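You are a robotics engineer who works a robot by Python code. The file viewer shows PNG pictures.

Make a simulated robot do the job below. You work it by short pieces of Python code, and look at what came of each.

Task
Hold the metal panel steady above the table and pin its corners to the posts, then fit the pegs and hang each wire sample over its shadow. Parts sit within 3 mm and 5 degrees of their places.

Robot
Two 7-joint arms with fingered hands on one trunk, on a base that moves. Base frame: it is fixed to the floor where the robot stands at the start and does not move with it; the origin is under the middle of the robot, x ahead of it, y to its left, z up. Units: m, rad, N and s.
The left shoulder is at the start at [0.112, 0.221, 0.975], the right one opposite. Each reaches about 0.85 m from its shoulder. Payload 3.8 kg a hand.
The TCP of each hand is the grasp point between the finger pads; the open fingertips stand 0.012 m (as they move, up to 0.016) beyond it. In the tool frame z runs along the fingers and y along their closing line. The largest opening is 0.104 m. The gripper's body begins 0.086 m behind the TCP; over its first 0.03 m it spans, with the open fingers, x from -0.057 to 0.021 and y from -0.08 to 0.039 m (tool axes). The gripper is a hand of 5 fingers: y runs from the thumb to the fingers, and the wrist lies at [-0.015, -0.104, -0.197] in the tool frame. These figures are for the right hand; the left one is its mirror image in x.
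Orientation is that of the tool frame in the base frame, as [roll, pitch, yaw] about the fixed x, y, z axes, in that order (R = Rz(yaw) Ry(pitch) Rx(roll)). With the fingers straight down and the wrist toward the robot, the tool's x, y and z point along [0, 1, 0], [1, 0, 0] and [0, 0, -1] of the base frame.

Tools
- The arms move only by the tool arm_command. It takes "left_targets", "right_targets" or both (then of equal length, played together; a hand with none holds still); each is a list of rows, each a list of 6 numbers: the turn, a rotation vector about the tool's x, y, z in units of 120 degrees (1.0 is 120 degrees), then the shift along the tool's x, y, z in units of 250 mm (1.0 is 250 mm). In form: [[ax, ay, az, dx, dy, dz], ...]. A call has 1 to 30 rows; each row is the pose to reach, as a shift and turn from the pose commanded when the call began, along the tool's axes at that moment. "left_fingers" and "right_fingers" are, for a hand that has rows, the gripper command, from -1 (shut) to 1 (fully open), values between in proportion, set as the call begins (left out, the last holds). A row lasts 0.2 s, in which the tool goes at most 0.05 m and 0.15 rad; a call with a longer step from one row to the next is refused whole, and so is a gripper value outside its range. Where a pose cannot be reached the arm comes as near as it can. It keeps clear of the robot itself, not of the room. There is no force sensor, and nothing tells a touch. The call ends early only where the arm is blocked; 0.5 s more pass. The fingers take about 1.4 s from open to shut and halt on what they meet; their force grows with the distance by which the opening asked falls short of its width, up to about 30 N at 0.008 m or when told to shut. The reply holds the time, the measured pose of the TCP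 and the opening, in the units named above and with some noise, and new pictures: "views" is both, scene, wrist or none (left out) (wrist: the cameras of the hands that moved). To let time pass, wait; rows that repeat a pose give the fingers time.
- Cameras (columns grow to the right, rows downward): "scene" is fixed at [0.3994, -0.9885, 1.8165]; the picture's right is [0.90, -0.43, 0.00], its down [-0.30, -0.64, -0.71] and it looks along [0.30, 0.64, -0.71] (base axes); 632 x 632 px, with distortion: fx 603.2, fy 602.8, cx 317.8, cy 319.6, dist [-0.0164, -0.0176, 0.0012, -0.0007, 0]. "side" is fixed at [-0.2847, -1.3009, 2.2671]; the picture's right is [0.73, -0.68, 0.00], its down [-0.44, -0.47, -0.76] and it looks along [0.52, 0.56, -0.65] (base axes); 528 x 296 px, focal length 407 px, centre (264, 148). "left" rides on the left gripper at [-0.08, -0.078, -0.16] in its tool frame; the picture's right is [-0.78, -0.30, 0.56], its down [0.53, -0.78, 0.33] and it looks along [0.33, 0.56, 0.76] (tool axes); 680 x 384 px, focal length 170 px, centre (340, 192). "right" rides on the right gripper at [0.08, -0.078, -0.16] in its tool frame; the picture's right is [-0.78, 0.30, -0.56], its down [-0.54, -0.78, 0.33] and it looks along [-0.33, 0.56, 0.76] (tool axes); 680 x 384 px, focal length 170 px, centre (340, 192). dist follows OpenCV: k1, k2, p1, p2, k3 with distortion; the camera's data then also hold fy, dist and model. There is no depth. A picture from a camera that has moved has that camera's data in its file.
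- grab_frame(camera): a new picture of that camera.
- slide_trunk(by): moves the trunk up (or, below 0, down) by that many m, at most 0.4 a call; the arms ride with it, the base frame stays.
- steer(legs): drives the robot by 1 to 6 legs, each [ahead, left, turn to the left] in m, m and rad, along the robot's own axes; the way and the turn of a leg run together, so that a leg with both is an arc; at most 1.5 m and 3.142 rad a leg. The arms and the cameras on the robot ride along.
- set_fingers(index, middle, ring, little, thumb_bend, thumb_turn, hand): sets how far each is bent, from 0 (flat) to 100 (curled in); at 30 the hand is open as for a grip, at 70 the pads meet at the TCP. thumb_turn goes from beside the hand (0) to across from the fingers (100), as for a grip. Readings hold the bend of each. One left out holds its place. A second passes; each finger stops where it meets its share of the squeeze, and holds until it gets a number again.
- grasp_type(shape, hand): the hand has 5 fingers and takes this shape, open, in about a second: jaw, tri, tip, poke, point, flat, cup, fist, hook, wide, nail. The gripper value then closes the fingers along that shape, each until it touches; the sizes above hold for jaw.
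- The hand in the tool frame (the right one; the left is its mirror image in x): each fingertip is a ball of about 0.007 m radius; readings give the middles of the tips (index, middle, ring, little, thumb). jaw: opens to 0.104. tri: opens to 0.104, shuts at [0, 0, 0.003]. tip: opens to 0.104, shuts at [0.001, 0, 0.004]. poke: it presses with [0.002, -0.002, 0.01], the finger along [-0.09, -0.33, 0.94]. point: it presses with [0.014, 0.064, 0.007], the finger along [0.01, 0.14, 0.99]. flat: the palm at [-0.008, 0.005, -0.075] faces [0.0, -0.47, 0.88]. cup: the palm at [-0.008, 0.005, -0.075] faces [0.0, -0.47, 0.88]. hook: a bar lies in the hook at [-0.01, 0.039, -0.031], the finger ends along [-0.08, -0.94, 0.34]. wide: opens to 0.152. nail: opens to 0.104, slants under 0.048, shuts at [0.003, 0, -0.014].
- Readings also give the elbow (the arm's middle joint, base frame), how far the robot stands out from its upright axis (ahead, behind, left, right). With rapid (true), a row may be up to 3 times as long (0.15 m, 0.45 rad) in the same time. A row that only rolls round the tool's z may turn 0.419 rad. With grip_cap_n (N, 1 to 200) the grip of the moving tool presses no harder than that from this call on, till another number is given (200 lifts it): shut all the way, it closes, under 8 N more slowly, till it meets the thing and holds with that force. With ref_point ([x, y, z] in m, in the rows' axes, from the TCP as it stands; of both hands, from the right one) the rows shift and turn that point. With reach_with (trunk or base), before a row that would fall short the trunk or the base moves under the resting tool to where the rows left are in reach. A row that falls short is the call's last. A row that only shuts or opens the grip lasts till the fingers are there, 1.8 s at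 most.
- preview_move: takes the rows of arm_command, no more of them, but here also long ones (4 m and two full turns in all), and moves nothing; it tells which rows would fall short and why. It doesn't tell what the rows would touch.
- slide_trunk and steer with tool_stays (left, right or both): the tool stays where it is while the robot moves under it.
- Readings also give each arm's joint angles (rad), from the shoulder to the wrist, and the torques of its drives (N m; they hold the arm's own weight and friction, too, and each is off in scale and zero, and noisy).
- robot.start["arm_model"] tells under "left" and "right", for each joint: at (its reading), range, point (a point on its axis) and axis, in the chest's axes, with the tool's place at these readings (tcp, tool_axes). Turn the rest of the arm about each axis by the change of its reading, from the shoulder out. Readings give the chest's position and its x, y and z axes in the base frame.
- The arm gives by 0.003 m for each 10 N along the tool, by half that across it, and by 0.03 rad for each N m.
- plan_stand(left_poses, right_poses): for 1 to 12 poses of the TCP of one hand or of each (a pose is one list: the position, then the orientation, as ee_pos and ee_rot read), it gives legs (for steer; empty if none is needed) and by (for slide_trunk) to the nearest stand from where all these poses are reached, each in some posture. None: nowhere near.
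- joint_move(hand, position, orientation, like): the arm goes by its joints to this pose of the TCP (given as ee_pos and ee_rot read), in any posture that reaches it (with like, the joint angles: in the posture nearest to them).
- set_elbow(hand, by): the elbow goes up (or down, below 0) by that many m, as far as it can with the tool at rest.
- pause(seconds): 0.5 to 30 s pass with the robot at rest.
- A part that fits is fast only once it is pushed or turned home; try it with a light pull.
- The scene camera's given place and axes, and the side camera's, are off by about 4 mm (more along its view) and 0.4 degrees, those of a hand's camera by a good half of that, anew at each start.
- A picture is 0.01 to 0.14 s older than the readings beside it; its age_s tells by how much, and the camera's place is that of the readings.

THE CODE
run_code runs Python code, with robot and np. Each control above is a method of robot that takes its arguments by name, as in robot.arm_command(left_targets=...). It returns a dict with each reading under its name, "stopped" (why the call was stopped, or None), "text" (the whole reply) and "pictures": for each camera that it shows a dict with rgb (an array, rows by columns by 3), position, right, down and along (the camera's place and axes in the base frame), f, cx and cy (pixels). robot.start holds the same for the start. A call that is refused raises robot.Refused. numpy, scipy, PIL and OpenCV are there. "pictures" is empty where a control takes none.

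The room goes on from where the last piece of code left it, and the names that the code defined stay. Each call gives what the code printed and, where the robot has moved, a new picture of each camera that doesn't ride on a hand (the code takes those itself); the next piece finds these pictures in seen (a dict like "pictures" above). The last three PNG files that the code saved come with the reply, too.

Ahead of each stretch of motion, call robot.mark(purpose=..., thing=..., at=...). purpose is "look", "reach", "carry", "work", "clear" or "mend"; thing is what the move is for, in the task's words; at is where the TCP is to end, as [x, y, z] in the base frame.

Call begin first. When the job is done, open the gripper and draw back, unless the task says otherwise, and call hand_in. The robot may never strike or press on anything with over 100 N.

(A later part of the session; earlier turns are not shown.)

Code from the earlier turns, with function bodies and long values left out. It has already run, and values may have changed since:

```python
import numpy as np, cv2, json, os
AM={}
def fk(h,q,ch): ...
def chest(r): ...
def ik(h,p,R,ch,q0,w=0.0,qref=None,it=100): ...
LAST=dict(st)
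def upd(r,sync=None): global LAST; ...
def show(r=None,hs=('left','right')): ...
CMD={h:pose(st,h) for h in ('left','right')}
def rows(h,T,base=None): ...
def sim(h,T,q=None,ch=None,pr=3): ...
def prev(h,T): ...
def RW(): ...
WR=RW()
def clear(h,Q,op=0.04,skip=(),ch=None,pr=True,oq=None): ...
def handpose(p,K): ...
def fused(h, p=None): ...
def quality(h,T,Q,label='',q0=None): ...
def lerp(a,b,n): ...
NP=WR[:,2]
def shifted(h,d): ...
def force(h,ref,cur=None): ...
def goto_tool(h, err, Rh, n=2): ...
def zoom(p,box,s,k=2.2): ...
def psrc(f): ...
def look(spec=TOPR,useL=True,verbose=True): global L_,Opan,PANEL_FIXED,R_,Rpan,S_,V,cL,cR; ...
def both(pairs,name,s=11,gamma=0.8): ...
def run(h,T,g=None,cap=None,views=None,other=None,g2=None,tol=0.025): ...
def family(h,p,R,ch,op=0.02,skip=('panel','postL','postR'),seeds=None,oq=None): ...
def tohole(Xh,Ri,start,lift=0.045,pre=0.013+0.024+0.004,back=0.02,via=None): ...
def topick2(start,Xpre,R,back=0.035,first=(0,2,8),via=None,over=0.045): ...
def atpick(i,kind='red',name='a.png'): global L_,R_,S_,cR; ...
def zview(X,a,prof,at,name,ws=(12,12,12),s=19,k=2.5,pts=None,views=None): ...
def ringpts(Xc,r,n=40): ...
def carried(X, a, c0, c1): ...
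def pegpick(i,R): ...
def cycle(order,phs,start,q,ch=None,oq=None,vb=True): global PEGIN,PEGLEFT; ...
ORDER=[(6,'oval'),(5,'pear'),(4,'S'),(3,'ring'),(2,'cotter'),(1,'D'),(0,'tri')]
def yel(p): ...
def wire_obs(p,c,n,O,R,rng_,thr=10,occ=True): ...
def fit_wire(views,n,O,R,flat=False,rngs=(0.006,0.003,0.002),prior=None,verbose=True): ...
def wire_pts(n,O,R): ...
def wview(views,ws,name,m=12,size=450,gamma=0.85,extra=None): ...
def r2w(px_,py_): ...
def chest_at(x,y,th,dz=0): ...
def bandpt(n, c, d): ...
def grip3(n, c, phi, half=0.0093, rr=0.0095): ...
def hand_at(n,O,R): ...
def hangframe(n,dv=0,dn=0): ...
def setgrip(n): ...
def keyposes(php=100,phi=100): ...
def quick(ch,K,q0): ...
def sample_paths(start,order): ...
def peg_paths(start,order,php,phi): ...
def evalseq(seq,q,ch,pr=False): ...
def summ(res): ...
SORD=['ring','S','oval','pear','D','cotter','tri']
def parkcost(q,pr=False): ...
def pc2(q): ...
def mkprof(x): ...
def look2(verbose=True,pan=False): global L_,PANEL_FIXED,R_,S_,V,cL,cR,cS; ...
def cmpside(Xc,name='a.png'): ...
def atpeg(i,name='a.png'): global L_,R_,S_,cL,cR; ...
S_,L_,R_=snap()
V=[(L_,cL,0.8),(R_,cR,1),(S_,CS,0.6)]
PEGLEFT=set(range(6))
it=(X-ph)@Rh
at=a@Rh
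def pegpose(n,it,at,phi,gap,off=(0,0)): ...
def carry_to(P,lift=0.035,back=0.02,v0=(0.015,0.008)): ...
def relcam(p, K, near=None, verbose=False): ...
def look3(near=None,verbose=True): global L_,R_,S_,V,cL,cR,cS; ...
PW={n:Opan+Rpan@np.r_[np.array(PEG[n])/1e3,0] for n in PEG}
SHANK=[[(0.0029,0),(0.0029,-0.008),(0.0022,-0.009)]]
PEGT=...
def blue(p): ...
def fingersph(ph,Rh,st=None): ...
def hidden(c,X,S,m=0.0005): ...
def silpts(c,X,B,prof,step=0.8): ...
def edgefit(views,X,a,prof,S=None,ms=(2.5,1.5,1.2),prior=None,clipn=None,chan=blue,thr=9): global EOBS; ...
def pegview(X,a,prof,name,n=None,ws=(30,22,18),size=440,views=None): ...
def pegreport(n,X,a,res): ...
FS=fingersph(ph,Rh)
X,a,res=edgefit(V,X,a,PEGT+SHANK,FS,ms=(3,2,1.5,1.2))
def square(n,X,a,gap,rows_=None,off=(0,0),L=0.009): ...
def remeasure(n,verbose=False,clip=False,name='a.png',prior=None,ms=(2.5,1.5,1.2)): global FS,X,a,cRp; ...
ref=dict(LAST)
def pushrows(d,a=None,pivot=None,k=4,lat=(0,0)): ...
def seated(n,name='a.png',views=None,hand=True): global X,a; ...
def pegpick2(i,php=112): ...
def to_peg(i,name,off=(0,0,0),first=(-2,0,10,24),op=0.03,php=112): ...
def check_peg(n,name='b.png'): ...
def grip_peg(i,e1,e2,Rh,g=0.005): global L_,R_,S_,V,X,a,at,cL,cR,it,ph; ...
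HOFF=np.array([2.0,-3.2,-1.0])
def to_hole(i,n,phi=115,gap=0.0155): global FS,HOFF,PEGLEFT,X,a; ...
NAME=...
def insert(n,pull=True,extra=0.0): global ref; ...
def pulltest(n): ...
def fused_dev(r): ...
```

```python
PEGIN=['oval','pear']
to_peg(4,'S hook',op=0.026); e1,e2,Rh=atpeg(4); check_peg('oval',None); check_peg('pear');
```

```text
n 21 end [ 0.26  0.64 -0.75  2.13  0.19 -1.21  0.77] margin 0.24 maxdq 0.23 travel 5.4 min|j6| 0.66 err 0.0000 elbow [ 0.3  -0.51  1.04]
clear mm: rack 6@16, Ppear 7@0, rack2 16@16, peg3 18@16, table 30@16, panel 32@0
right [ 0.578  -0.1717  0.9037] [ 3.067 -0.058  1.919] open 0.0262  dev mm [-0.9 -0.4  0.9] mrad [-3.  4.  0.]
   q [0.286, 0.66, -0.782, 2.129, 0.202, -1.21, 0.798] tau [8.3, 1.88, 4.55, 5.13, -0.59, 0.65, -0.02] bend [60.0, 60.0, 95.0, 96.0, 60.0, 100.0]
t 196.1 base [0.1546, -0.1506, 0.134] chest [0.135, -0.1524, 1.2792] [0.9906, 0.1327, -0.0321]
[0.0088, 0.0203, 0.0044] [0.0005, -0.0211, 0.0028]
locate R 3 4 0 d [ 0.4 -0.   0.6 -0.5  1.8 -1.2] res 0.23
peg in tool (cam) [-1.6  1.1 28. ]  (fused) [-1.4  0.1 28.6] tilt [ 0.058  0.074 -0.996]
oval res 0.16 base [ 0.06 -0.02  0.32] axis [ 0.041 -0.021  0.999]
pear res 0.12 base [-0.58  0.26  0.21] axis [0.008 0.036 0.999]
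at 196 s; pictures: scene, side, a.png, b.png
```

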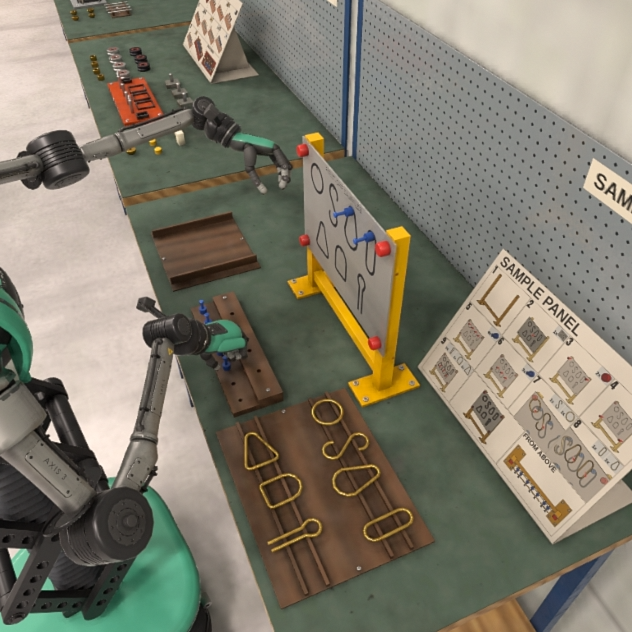

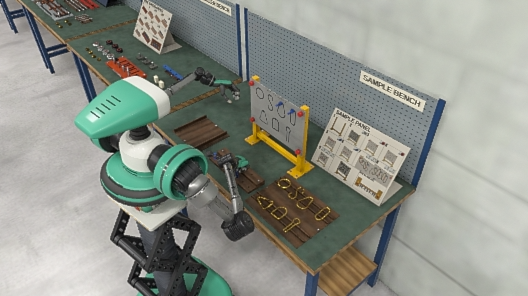

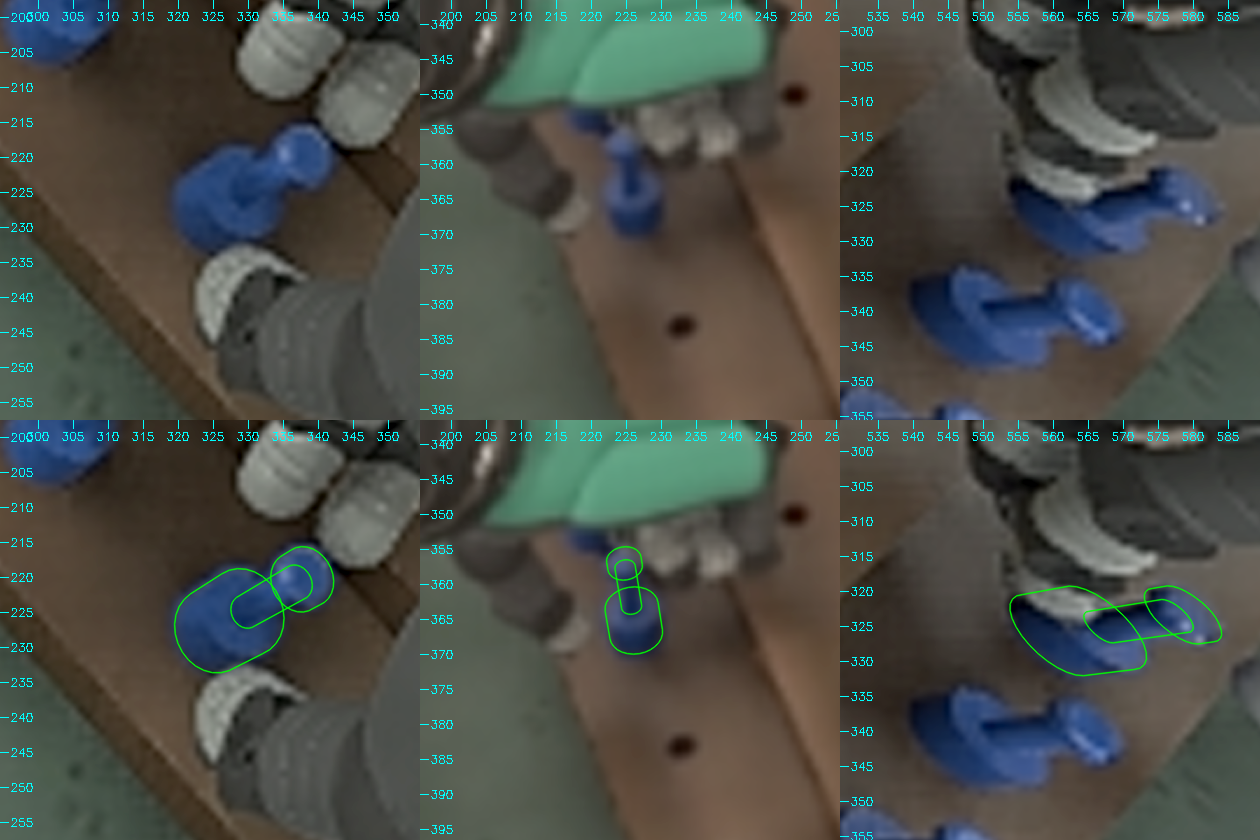

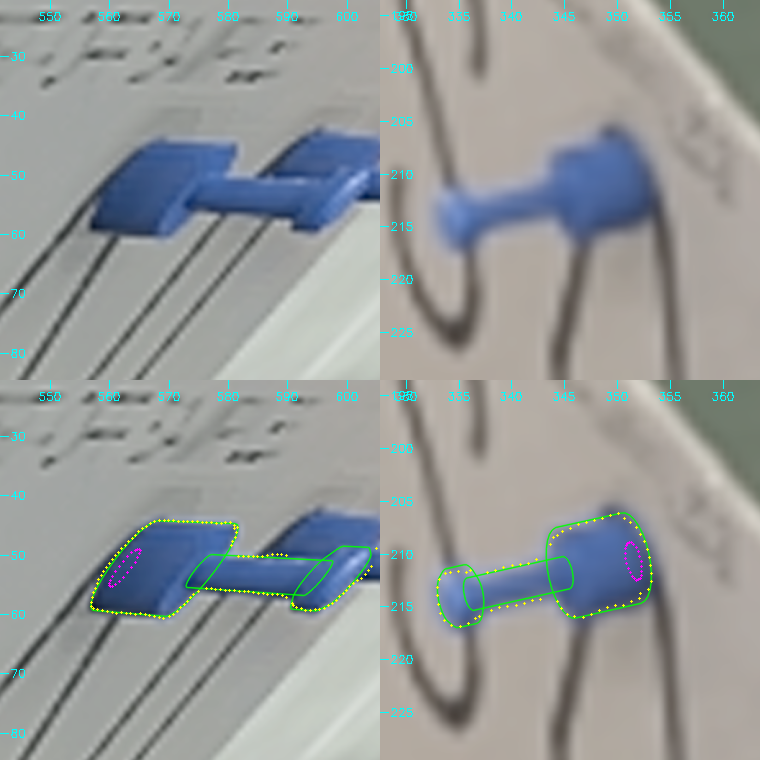

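```python
grip_peg(4,e1,e2,Rh)
def peg_seq(start,order,php,phi,gripped=False):
    out=[]; st=start; it0=np.array([0.2,2.5,13.2])/1e3; at0=np.array([0.02,0.11,-0.993]); keep=CMD['right']
    for k,(i,n) in enumerate(order):
        if not(gripped and k==0):
            pk,R=pegpick2(i,php); out.append(('pk%d'%i,topick2(st,pk,R,first=(-2,0,10,24),back=0.022,over=0.046))); st=(pk,R)
        CMD['right']=st; T=carry_to(pegpose(n,it0,at0,phi,0.0155)); CMD['right']=keep; T+=lerp(T[-1],pegpose(n,it0,at0,phi,0.0),2); out.append(('in'+n,T)); st=T[-1]
    return out
chs=chest(LAST); qn=np.array(LAST['right_joint angles'])
for php,phi in ((112,115),(112,135),(122,125),(130,115),(130,140)):
    seq=peg_seq(CMD['right'],ORDER[2:],php,phi,True); r1=evalseq(seq,qn,chs); r2=evalseq(sample_paths(seq[-1][1][-1],SORD[:5]),r1[-1][-1],chs); print(php,phi,summ(r1),np.round(r1[-2][-1],2),'\n      ',summ(r2))
```

```text
move [-1.   0.1 15.5]
right [ 0.5784 -0.1705  0.8875] [ 3.067 -0.057  1.915] open 0.0085  dev mm [-1.8  0.5  0.2] mrad [-4.  4. -4.]
   q [0.281, 0.663, -0.805, 2.094, 0.18, -1.162, 0.812] tau [8.5, 2.57, 4.64, 4.64, -0.64, 0.56, -0.05] bend [66.0, 68.0, 96.0, 97.0, 67.0, 100.0]
t 198.1 base [0.1547, -0.1506, 0.134] chest [0.1347, -0.1524, 1.2796] [0.9907, 0.1327, -0.0316]
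[[0.0091, 0.0127, 0.004], [-0.0091, 0.0103, 0.003], [-0.0014, -0.0106, 0.0031]]
res 0.10 shift [ 0.3  0.3 -0. ] lean [0.04  0.009 0.999] in tool [ 0.1  1.3 12.8] [ 0.052  0.117 -0.992] heights [10.5 10.3  8.1] radial [13.3 12.5 13.1]
112 115 margin pk1 0.00 | dq pk1 0.75 | err pk0 0.14 | belly intri -0.07 | travel 56 [-0.11 -0.4  -0.14  1.71 -2.86  0.84  2.65] 
       margin pkring 0.00 | dq pkD 1.36 | err pkring 0.11 | belly pkD -0.07 | travel 91
112 135 margin pk1 0.00 | dq pk1 0.53 | err pk0 0.14 | belly pk0 -0.07 | travel 54 [-0.11 -0.4  -0.14  1.71 -2.86  0.84  2.65] 
       margin pkring 0.00 | dq pkD 1.36 | err pkring 0.11 | belly pkD -0.07 | travel 91
122 125 margin pk1 0.21 | dq pk0 0.47 | err pk1 0.00 | belly pk1 -0.03 | travel 62 [ 0.27 -0.06 -0.71  1.67 -0.09 -1.18  0.38] 
       margin hgoval 0.00 | dq pkD 1.36 | err pkD 0.05 | belly pkD -0.07 | travel 90
130 115 margin pk1 0.10 | dq pk0 0.56 | err incotter 0.00 | belly pk1 -0.04 | travel 67 [ 0.37  0.06 -0.79  1.66  0.12 -1.15  0.34] 
       margin hgoval 0.00 | dq pkoval 0.70 | err pkoval 0.00 | belly hgoval -0.05 | travel 94
130 140 margin inS 0.32 | dq pk0 0.52 | err inS 0.00 | belly pk1 0.02 | travel 60 [ 0.44  0.13 -0.88  1.66  0.17 -1.13  0.44] 
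       margin hgoval 0.00 | dq pkD 1.36 | err pkD 0.05 | belly pkD -0.07 | travel 88
at 198 s; pictures: scene, side, a.png
```

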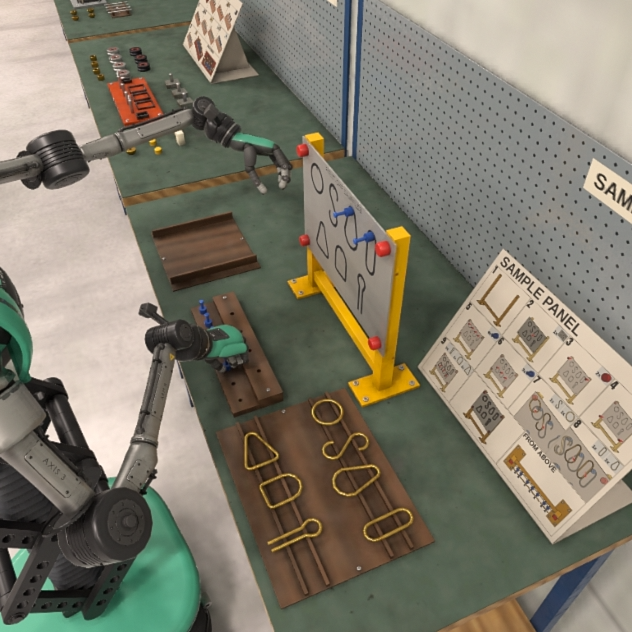

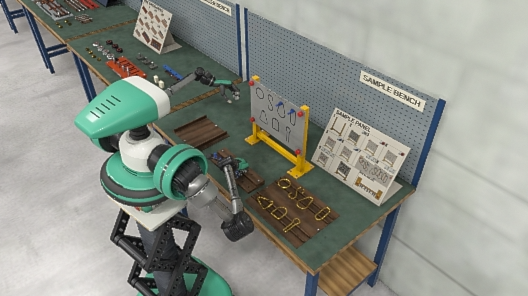

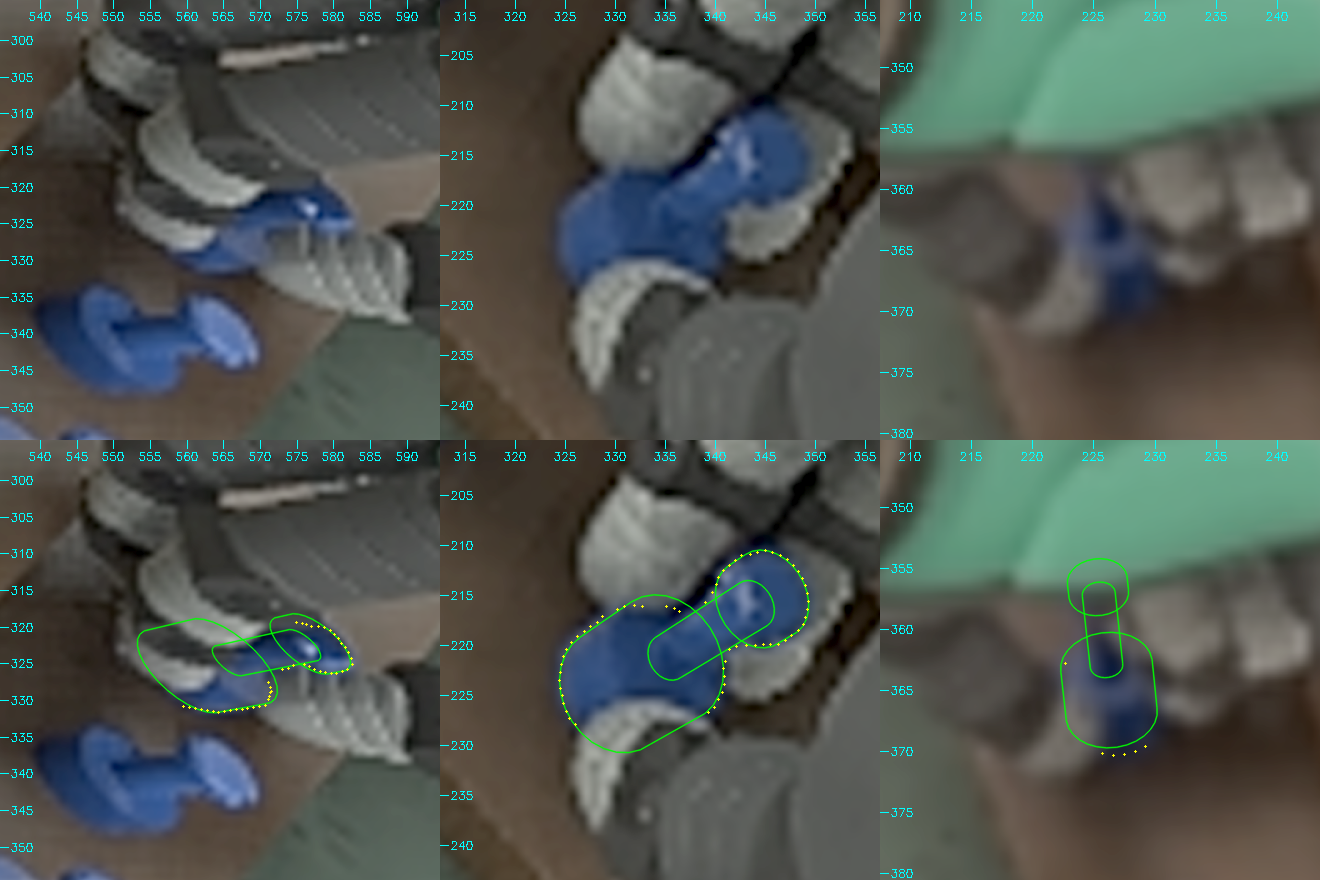

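```python
def raise_elbow(q,dz,ch):
    p,R,P,A=fk('right',q,ch); z1=P[3][2]+dz; lo,hi=AM['right']['rng'].T
    for k in range(200):
        pp,RR,P,A=fk('right',q,ch)
        if (z1-P[3][2])*np.sign(dz)<0.002: break
        J=np.r_[np.cross(A,pp-P).T,A.T]; n=np.linalg.svd(J)[2][-1]; n=n*np.sign(fk('right',q+n*0.01,ch)[2][3][2]-P[3][2])*np.sign(dz); q,e=ik('right',p,R,ch,np.clip(q+0.03*n,lo,hi),it=3)
    return q
seq=peg_seq(CMD['right'],ORDER[2:],115,118,True); seq2=sample_paths(seq[-1][1][-1],SORD[:5]); print([s[0] for s in seq])
for k in (1,3,4):
    for dz in (0.08,0.12,0.16):
        r0=evalseq(seq[:k],qn,chs); q=raise_elbow(r0[-1][-1],dz,chs); r1=evalseq(seq[k:],q,chs); r2=evalseq(seq2,r1[-1][-1],chs)
        print('after',seq[k-1][0],dz,np.round(r0[-1][-1][:3],2),'->',np.round(q[:3],2),'\n    ',summ(r0+r1),np.round(r1[-1][-1][:3],2),'\n    ',summ(r2),np.round(r2[-1][-1][:3],2))
```

```text
['inS', 'pk3', 'inring', 'pk2', 'incotter', 'pk1', 'inD', 'pk0', 'intri']
after inS 0.08 [ 0.75  0.43 -0.89] -> [ 1.13  0.57 -1.43] 
     margin inS 0.31 | dq inS 0.25 | err pk3 0.00 | belly intri 0.06 | travel 46 [ 0.92  0.26 -1.35] 
     margin pkD 0.16 | dq hgoval 0.48 | err pkoval 0.00 | belly pkS 0.09 | travel 71 [ 0.74  0.32 -1.18]
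after inS 0.12 [ 0.75  0.43 -0.89] -> [ 1.33  0.57 -1.71] 
     margin inS 0.31 | dq inS 0.25 | err pk3 0.00 | belly intri 0.09 | travel 41 [ 1.1   0.27 -1.68] 
     margin pkD 0.16 | dq hgoval 0.46 | err hgoval 0.00 | belly pkS 0.11 | travel 68 [ 1.02  0.36 -1.66]
after inS 0.16 [ 0.75  0.43 -0.89] -> [ 1.52  0.53 -1.98] 
     margin inS 0.31 | dq inS 0.25 | err intri 0.00 | belly inS 0.09 | travel 40 [ 1.24  0.23 -1.96] 
     margin pkD 0.16 | dq pkoval 0.45 | err pkoval 0.00 | belly pkring 0.11 | travel 71 [ 1.23  0.3  -2.04]
after inring 0.08 [ 0.83  0.2  -0.93] -> [ 1.2   0.34 -1.51] 
     margin inS 0.31 | dq inS 0.25 | err pk2 0.00 | belly intri 0.06 | travel 48 [ 0.95  0.27 -1.41] 
     margin pkD 0.16 | dq hgoval 0.47 | err pkoval 0.00 | belly pkS 0.09 | travel 70 [ 0.79  0.33 -1.27]
after inring 0.12 [ 0.83  0.2  -0.93] -> [ 1.37  0.32 -1.77] 
     margin inS 0.31 | dq inS 0.25 | err pk3 0.00 | belly inring 0.07 | travel 44 [ 1.12  0.27 -1.72] 
     margin pkD 0.16 | dq hgoval 0.46 | err hgoval 0.00 | belly pkS 0.11 | travel 68 [ 1.05  0.35 -1.72]
after inring 0.16 [ 0.83  0.2  -0.93] -> [ 1.54  0.27 -2.02] 
     margin inS 0.31 | dq inS 0.25 | err pk3 0.00 | belly inring 0.07 | travel 43 [ 1.27  0.22 -2.01] 
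     margin pkD 0.16 | dq pkoval 0.46 | err pkoval 0.00 | belly pkring 0.12 | travel 72 [ 1.27  0.28 -2.11]
after pk2 0.08 [ 0.15  0.15 -0.65] -> [ 0.67  0.53 -1.21] 
     margin inS 0.31 | dq inS 0.25 | err pk2 0.00 | belly pk2 0.03 | travel 50 [ 0.89  0.25 -1.29] 
     margin pkD 0.16 | dq hgoval 0.49 | err hgD 0.00 | belly hgring 0.08 | travel 72 [ 0.69  0.3  -1.09]
after pk2 0.12 [ 0.15  0.15 -0.65] -> [ 0.9   0.58 -1.45] 
     margin inS 0.31 | dq inS 0.25 | err pk2 0.00 | belly pk2 0.03 | travel 47 [ 1.04  0.27 -1.58] 
     margin pkD 0.16 | dq hgoval 0.46 | err hgoval 0.00 | belly pkS 0.10 | travel 69 [ 0.93  0.36 -1.51]
after pk2 0.16 [ 0.15  0.15 -0.65] -> [ 1.11  0.58 -1.67] 
     margin inS 0.31 | dq inS 0.25 | err pk2 0.00 | belly pk2 0.03 | travel 45 [ 1.18  0.25 -1.84] 
     margin pkD 0.16 | dq hgoval 0.45 | err hgoval 0.00 | belly pkring 0.11 | travel 69 [ 1.14  0.33 -1.87]
at 198 s; pictures: none, as the robot has not moved
```

```python
def sync_cmd(h='right'):
    import re
    r=robot.preview_move(**{h+'_targets':[[0,0,0,0,0,0]]}); t=np.array(json.loads(re.search(r'\[\[.*\]\]',r['text']).group(0))); d=(t-(CMD[h][0]+np.array(LAST[h+'_fingertips'])@CMD[h][1].T)).mean(0); print('cmd diff mm',np.round(d*1e3,1)); return d
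n='S'; PEGLEFT=PEGLEFT-{4}; P=pegpose(n,it+[0,0.0008,0.001],at,118,0.019,off=-HOFF[:2]); T=carry_to(P,v0=(0.012,0.008)); Q=sim('right',T,pr=0); quality('right',T,Q); clear('right',Q[2:],0.01); prev('right',T)
robot.mark(purpose='carry',thing='peg for the '+NAME[n],at=[float(x) for x in P[0]])
run('right',T); sync_cmd(); r=upd(robot.set_elbow(hand='right',by=0.12)); show(hs=('right',)); print(LAST['right_elbow']); sync_cmd()
look3(PW[n],False); ph,Rh=handpose(R_,'R'); HOFF=(ph-CMD['right'][0])@WR*1e3; print('hand offset',np.round(HOFF,1)); FS=fingersph(ph,Rh)
X,a,res=edgefit(V,ph+Rh@it,Rh@at,PEGT+SHANK,FS,ms=(4,3,2,1.5,1.2)); pegreport(n,X,a,res); pegview(X,a,PEGT+SHANK,'a.png',n)
```

```text
n 18 end [ 0.69  0.45 -0.85  1.58 -1.71 -0.64  1.67] margin 0.30 maxdq 0.25 travel 5.1 min|j6| 0.62 err 0.0000 elbow [ 0.4  -0.45  1.08]
clear mm: rack 17@0, peg3 20@0, panel 20@15, rack2 27@0, Ppear 37@15, table 41@0
every row is in reach
right fingertips at the last pose, as now bent (base frame): [[0.81, -0.119, 1.213], [0.809, -0.136, 1.22], [0.751, -0.161, 1.208], [0.745, -0.173, 1.212], [0.811, -0.139, 1.198]]
cmd diff mm [ 0.4  0.3 -0.5]
right [ 0.8058 -0.134   1.2067] [1.485 0.49  1.583] open 0.0077  dev mm [-0.9 -1.  -0.7] mrad [ 1.  3. -8.]
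   q [1.274, 0.635, -1.628, 1.599, -1.208, -1.107, 1.716] tau [15.35, 0.51, 8.04, 1.36, -0.5, -0.66, -0.07] bend [66.0, 69.0, 100.0, 100.0, 67.0, 100.0]
t 203.8 base [0.1546, -0.1506, 0.134] chest [0.1364, -0.1516, 1.2763] [0.9906, 0.1326, -0.0326]
[0.4604, -0.4828, 1.1924]
cmd diff mm [ 0.5  0.2 -0.6]
hand offset [ 2.1 -3.8 -0.3]
res 0.23 [89, 50, 49] base [ 1.48  0.95 18.56] tip [1.16 1.16 9.56] axis [ 0.035 -0.024  0.999] in tool [-0.4  2.8 13.9] [ 0.026  0.076 -0.997]
at 204 s; pictures: scene, side, a.png
```

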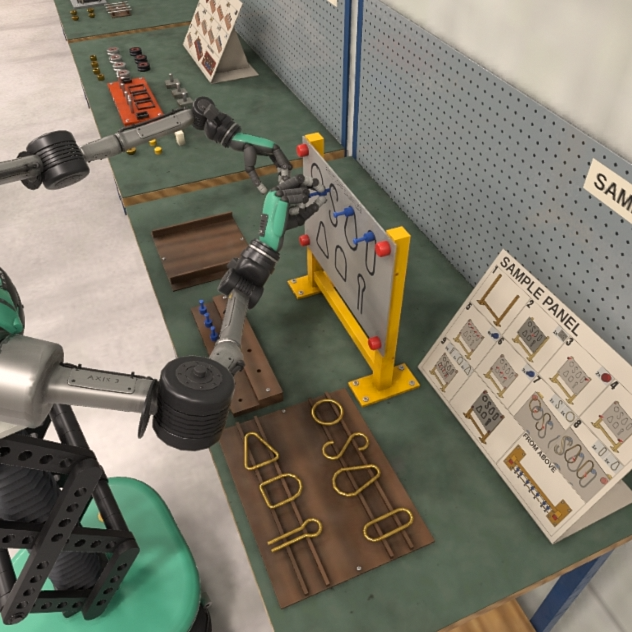

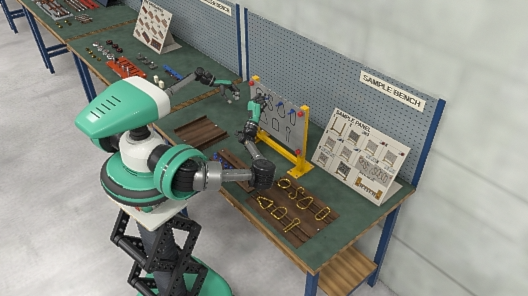

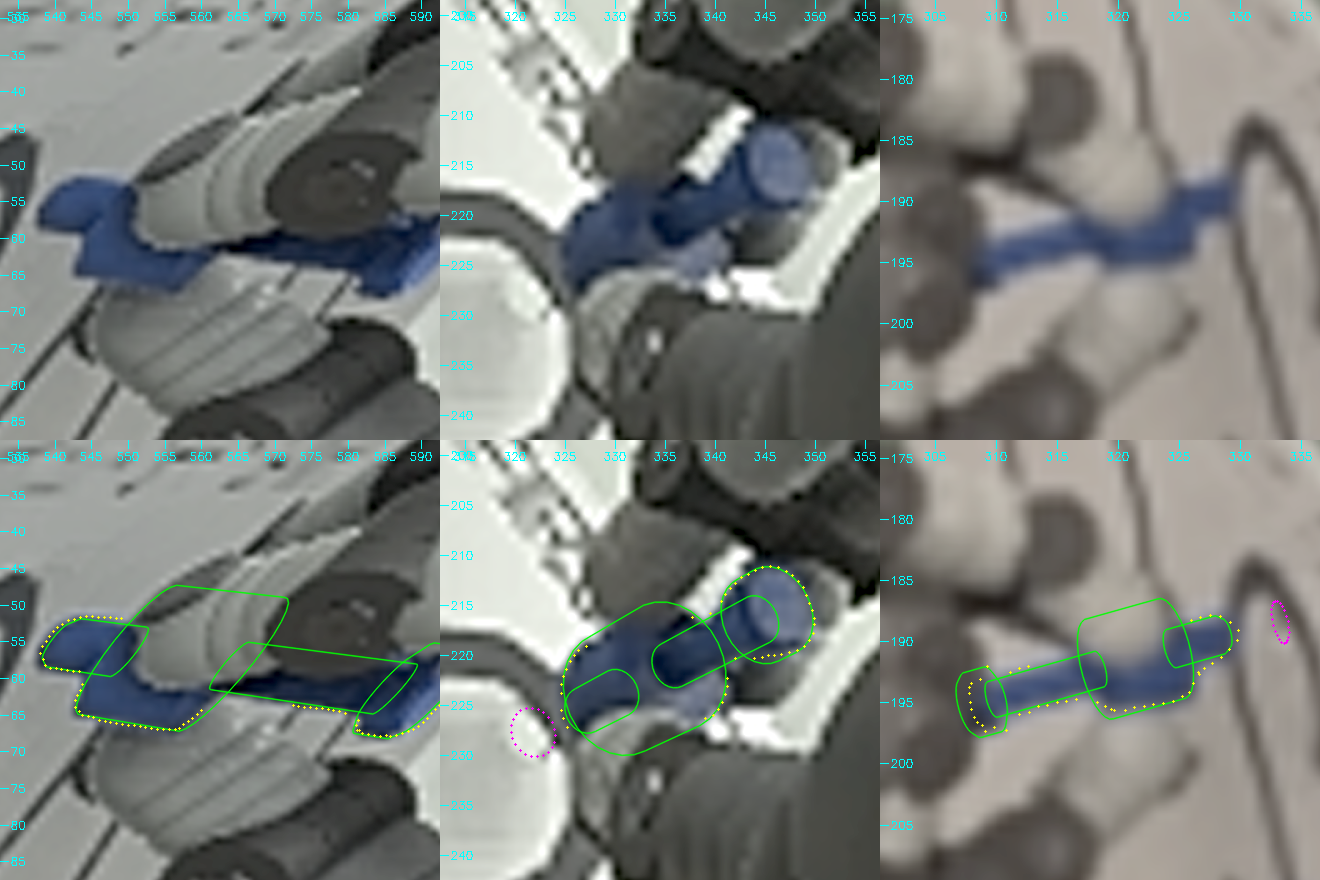

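```python
def insert(n,extra=0.0):
    global ref
    tip=(X-a*0.009-PW[n])@WR*1e3; ref=dict(LAST); assert np.hypot(*tip[:2])<1.0 and tip[2]<3.5,tip
    robot.mark(purpose='work',thing='peg for the '+NAME[n],at=[float(x) for x in shifted('right',[0,0,-tip[2]-9])[0]])
    l=-tip[:2]; run('right',[shifted('right',[l[0],l[1],-0.6]),shifted('right',[l[0],l[1],-tip[2]-2]),shifted('right',[l[0],l[1],-tip[2]-5.8])]); print('F',np.round(force('right',ref),1),end=' '); remeasure(n,clip=True,name='a.png')
    b=(X-PW[n])@WR*1e3
    if b[2]>7.8: print('not in'); return False
    return press(n,b[2]+4.8+extra)
def press(n,d,lat=(0.5,-0.7)):
    run('right',pushrows(d,None,None,4,lat=lat)); F=force('right',ref); print('F',np.round(F,1),end=' '); remeasure(n,clip=True,name='a.png'); b=(X-PW[n])@WR*1e3
    if b[2]>0.8: print('gap',b[2]); return False
    d=(fused('right')[0]-CMD['right'][0])@NP*1e3+4.8; robot.mark(purpose='work',thing='peg for the %s (light pull)'%NAME[n],at=[float(x) for x in shifted('right',[0,0,d])[0]])
    run('right',lerp(CMD['right'],shifted('right',[-lat[0]*0.5,-lat[1]*0.5,d]),3)); print('back %.1f F'%d,np.round(force('right',ref),1),end=' '); seated(n,'a.png'); return True
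def closein(n):
    run('right',square(n,X,a,0.002,rows_=3)); remeasure(n)
    tip=(X-a*0.009-PW[n])@WR*1e3; return np.hypot(*tip[:2])<1.0 and tip[2]<3.5
if closein('S'): print(insert('S'))
```

```text
res 0.22 [83, 52, 48] base [-1.84  0.06  9.76] tip [-1.93  0.15  0.76] axis [ 0.01 -0.01  1.  ] in tool [-0.2  3.1 13.9] [ 0.022  0.066 -0.998]
at 205 s; pictures: scene, side, a.png
```

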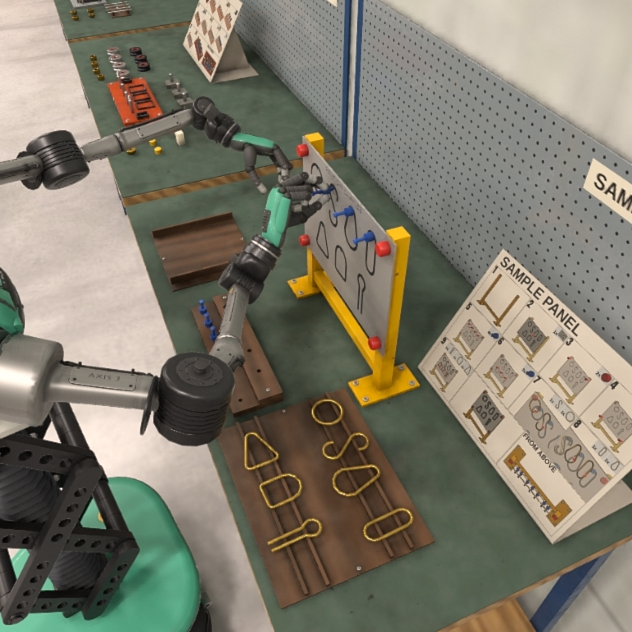

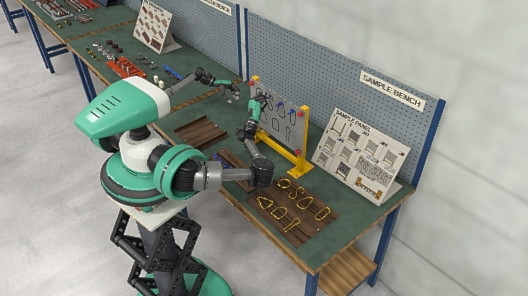

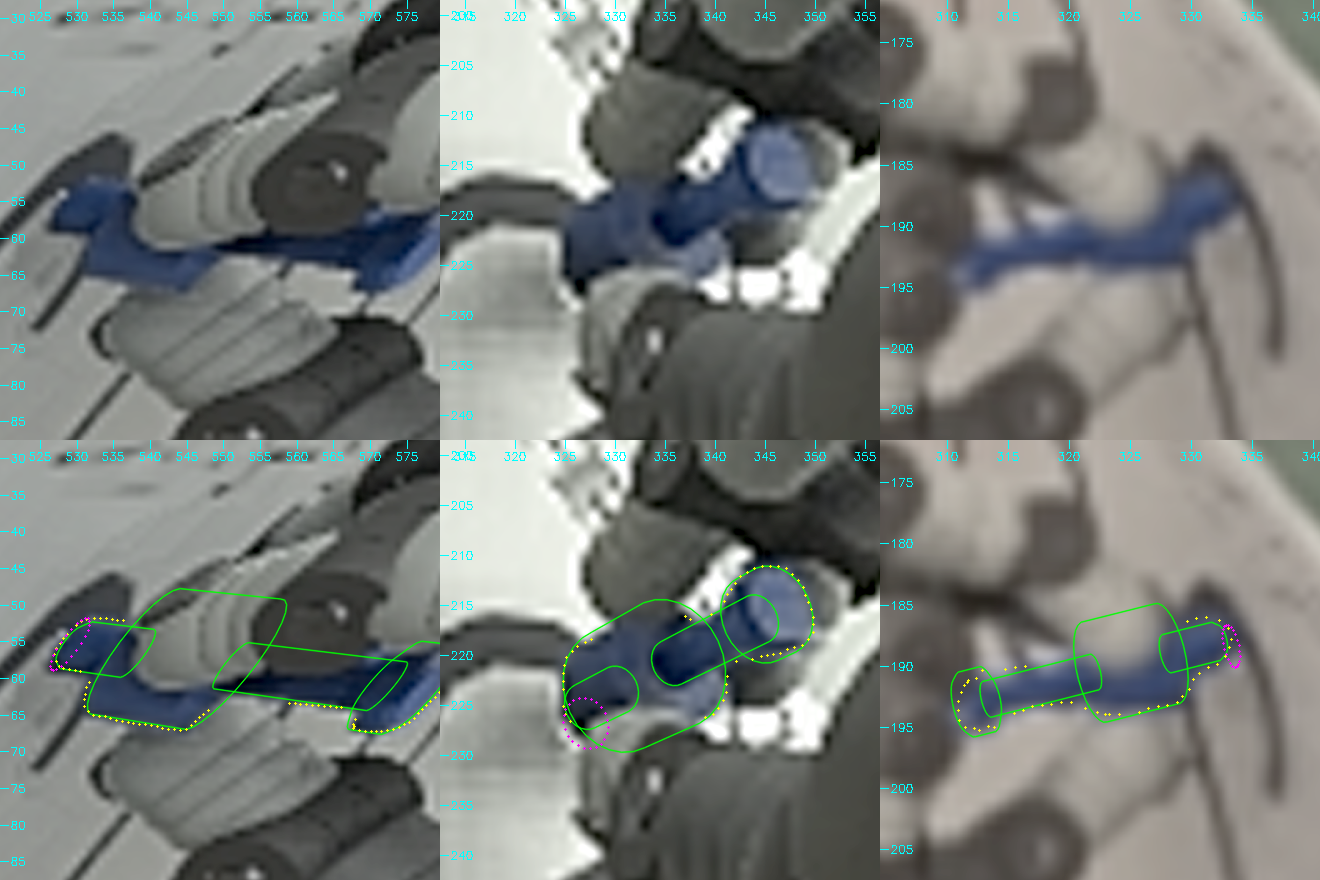

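```python
def trim(n,gap=None):
    tip=(X-a*0.009-PW[n])@WR*1e3; run('right',lerp(CMD['right'],shifted('right',[-tip[0],-tip[1],0 if gap is None else gap-tip[2]]),2)); remeasure(n)
    tip=(X-a*0.009-PW[n])@WR*1e3; return np.hypot(*tip[:2])<1.0 and tip[2]<3.5
if trim('S'): print(insert('S'))
```

```text
res 0.22 [86, 51, 48] base [0.48 0.15 9.81] tip [0.42 0.24 0.82] axis [ 0.007 -0.01   1.   ] in tool [-0.   3.1 13.8] [ 0.023  0.067 -0.997]
F [-0.1 -0.  -5.5] res 0.16 [69, 50, 41] base [-0.39 -0.15  7.03] tip [-0.68  0.04 -1.96] axis [ 0.032 -0.021  0.999] in tool [ 0.2  3.4 13.1] [ 0.008  0.047 -0.999]
F [ -0.3   1.1 -13.7] res 0.21 [53, 40, 30] base [-0.32 -0.11  0.43] tip [-0.64 -0.15 -8.57] axis [0.035 0.004 0.999] in tool [-0.1  3.1 12.5] [-0.003  0.071 -0.998]
back 12.1 F [ 1.9 -0.6  3.4] res 0.21 [71, 55, 40] base [-0.22 -0.04  0.34] tip [-0.6   0.02 -8.66] axis [ 0.041 -0.007  0.999] in tool [ 0.2  3.6 14.3] [-0.006  0.052 -0.999]
True
at 209 s; pictures: scene, side, a.png
```

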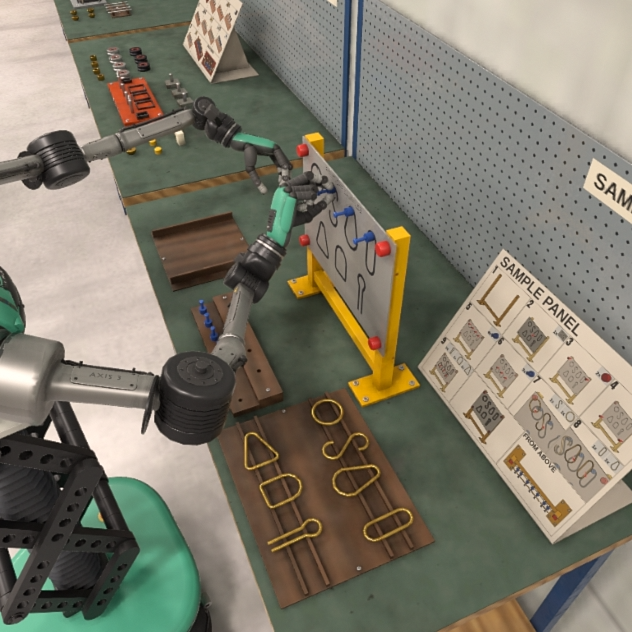

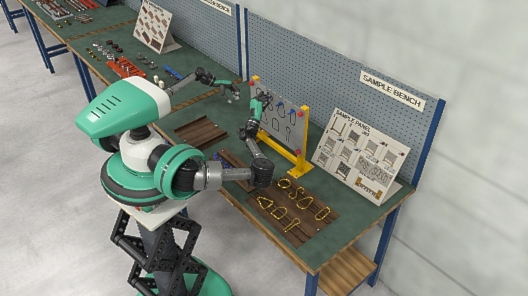

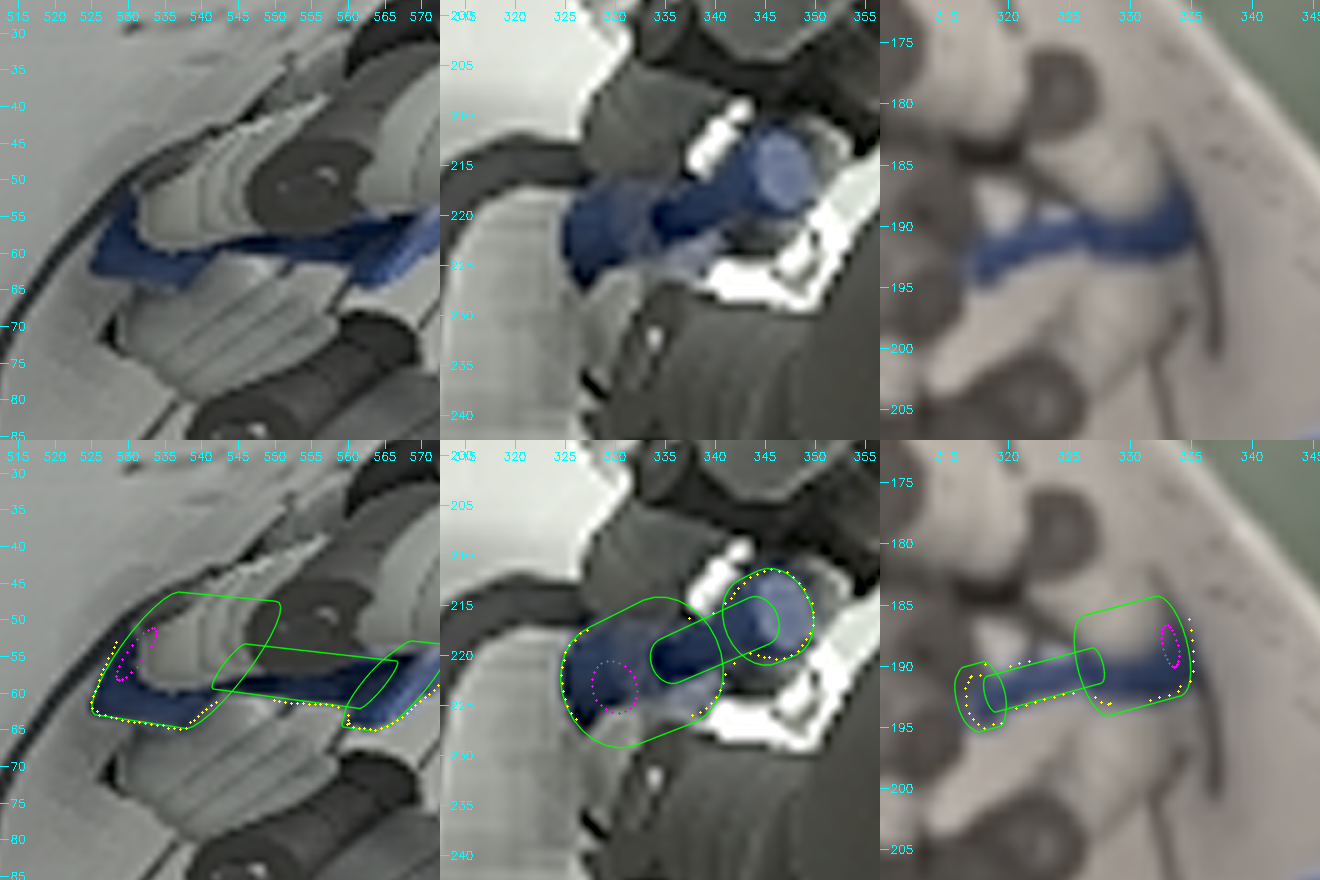

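```python
PEGIN=['oval','pear','S']
to_peg(3,NAME['ring'],op=0.026,php=115)
e1,e2,Rh=atpeg(3)
check_peg('S')
```

```text
n 21 end [ 0.99  0.76 -1.51  2.06  0.33 -1.11  1.28] margin 0.33 maxdq 0.14 travel 3.8 min|j6| 1.08 err 0.0000 elbow [ 0.42 -0.52  1.14]
clear mm: rack 6@16, PS 7@0, rack2 16@16, peg2 17@16, table 30@16, panel 33@0
right [ 0.5809 -0.1266  0.9029] [ 3.068 -0.057  1.969] open 0.0266  dev mm [ 0.  -0.3  0.1] mrad [-5.  5. -2.]
   q [1.007, 0.752, -1.534, 2.049, 0.344, -1.103, 1.286] tau [11.43, 1.58, 6.63, 2.87, -0.79, 0.34, -0.03] bend [60.0, 60.0, 95.0, 96.0, 59.0, 100.0]
t 213.1 base [0.1546, -0.1506, 0.134] chest [0.1351, -0.1507, 1.2784] [0.9906, 0.1327, -0.0323]
[0.0084, 0.0208, 0.004] [0.0001, -0.0206, 0.0016]
locate R 3 3 0 d [ 0.   0.1  1.1 -0.6  2.1 -0.4] res 0.27
peg in tool (cam) [-0.3  1.  27.4]  (fused) [-1.  -0.4 28.5] tilt [ 0.058  0.072 -0.996]
S res 0.16 base [-0.4   0.17  0.33] axis [ 0.053 -0.001  0.999]
at 213 s; pictures: scene, side, a.png, b.png
```

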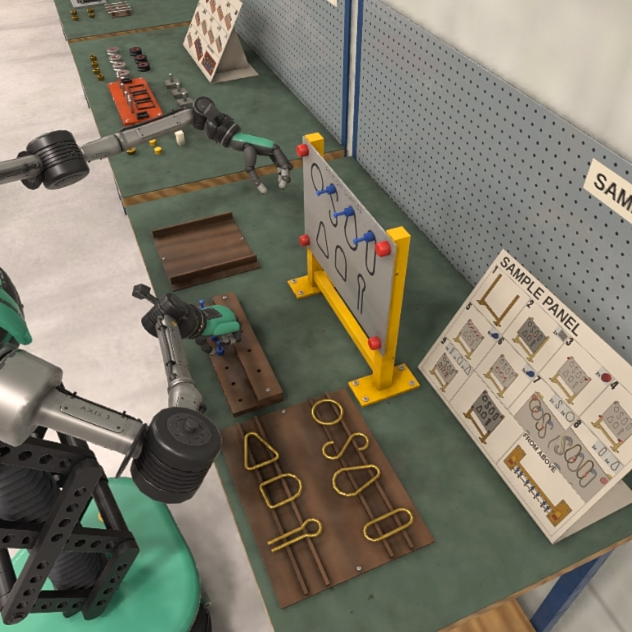

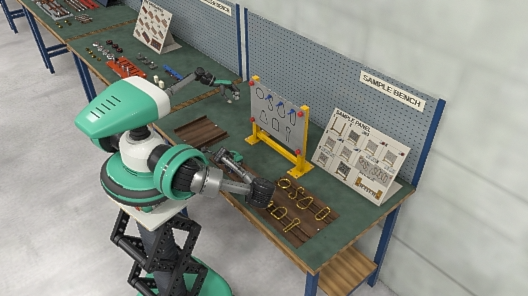

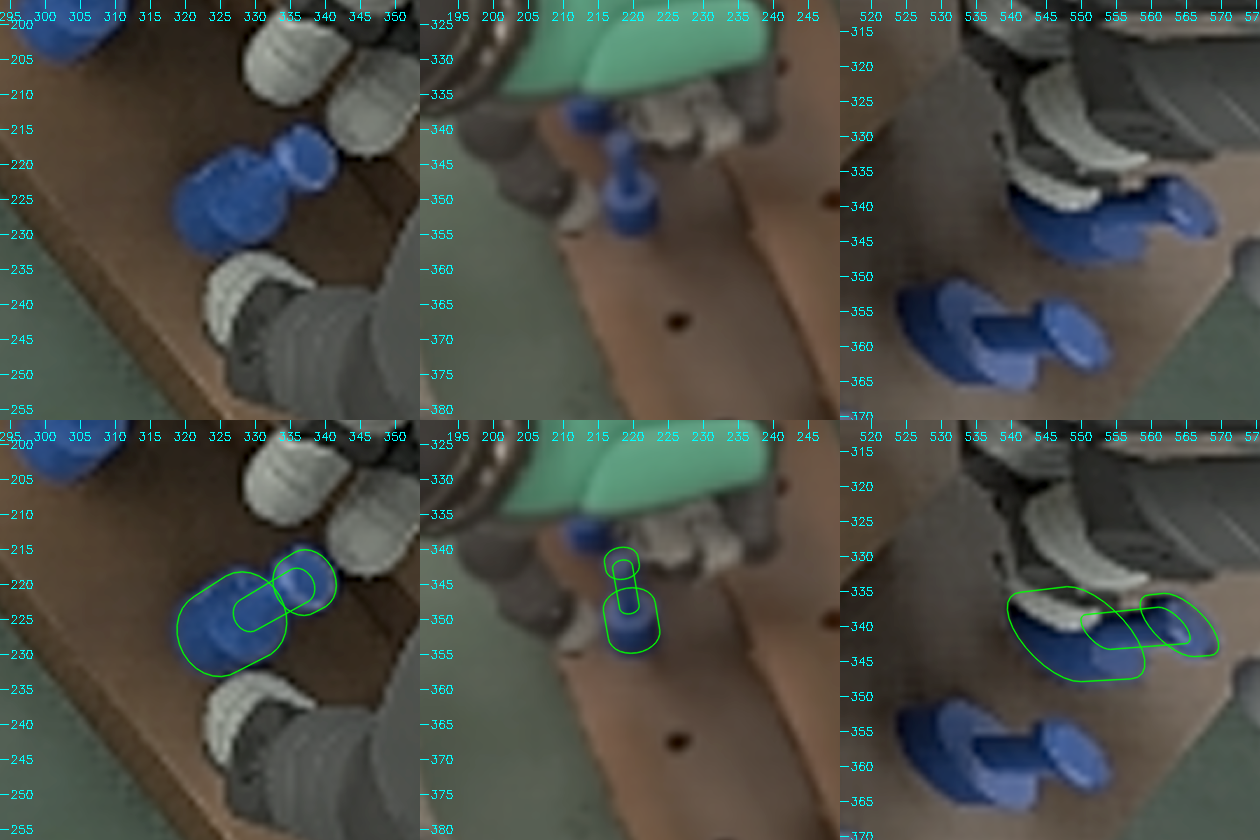

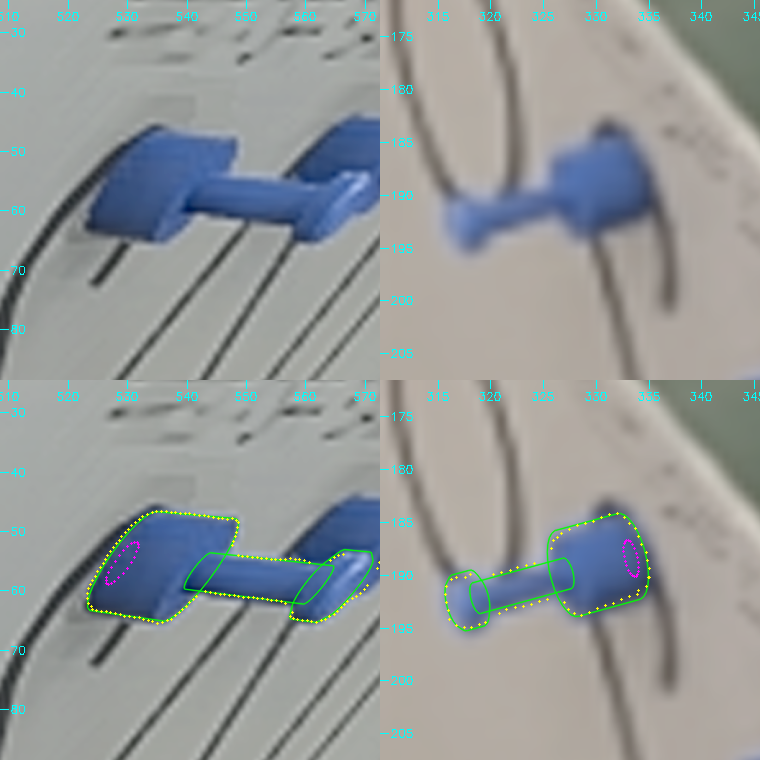

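```python
grip_peg(3,e1,e2,Rh)
```

```text
move [ 0.  -0.1 15.1]
right [ 0.5803 -0.1249  0.8881] [ 3.068 -0.057  1.969] open 0.0087  dev mm [-1.2  0.2  0.3] mrad [-5.  5. -2.]
   q [0.983, 0.735, -1.543, 2.014, 0.311, -1.08, 1.295] tau [11.92, 0.79, 6.64, 3.09, -0.7, 0.24, -0.07] bend [66.0, 69.0, 99.0, 100.0, 66.0, 100.0]
t 215.7 base [0.1546, -0.1506, 0.134] chest [0.135, -0.1507, 1.2784] [0.9906, 0.1327, -0.0322]
[[0.0092, 0.0115, 0.0043], [-0.01, 0.0089, 0.0033], [0.0, -0.0113, 0.0025]]
res 0.13 shift [-0.2  0.6  0. ] lean [0.038 0.029 0.999] in tool [-0.4  1.2 12.9] [ 0.07   0.119 -0.99 ] heights [10.4  9.7  8.8] radial [12.8 12.2 13.6]
at 216 s; pictures: scene, side, a.png
```

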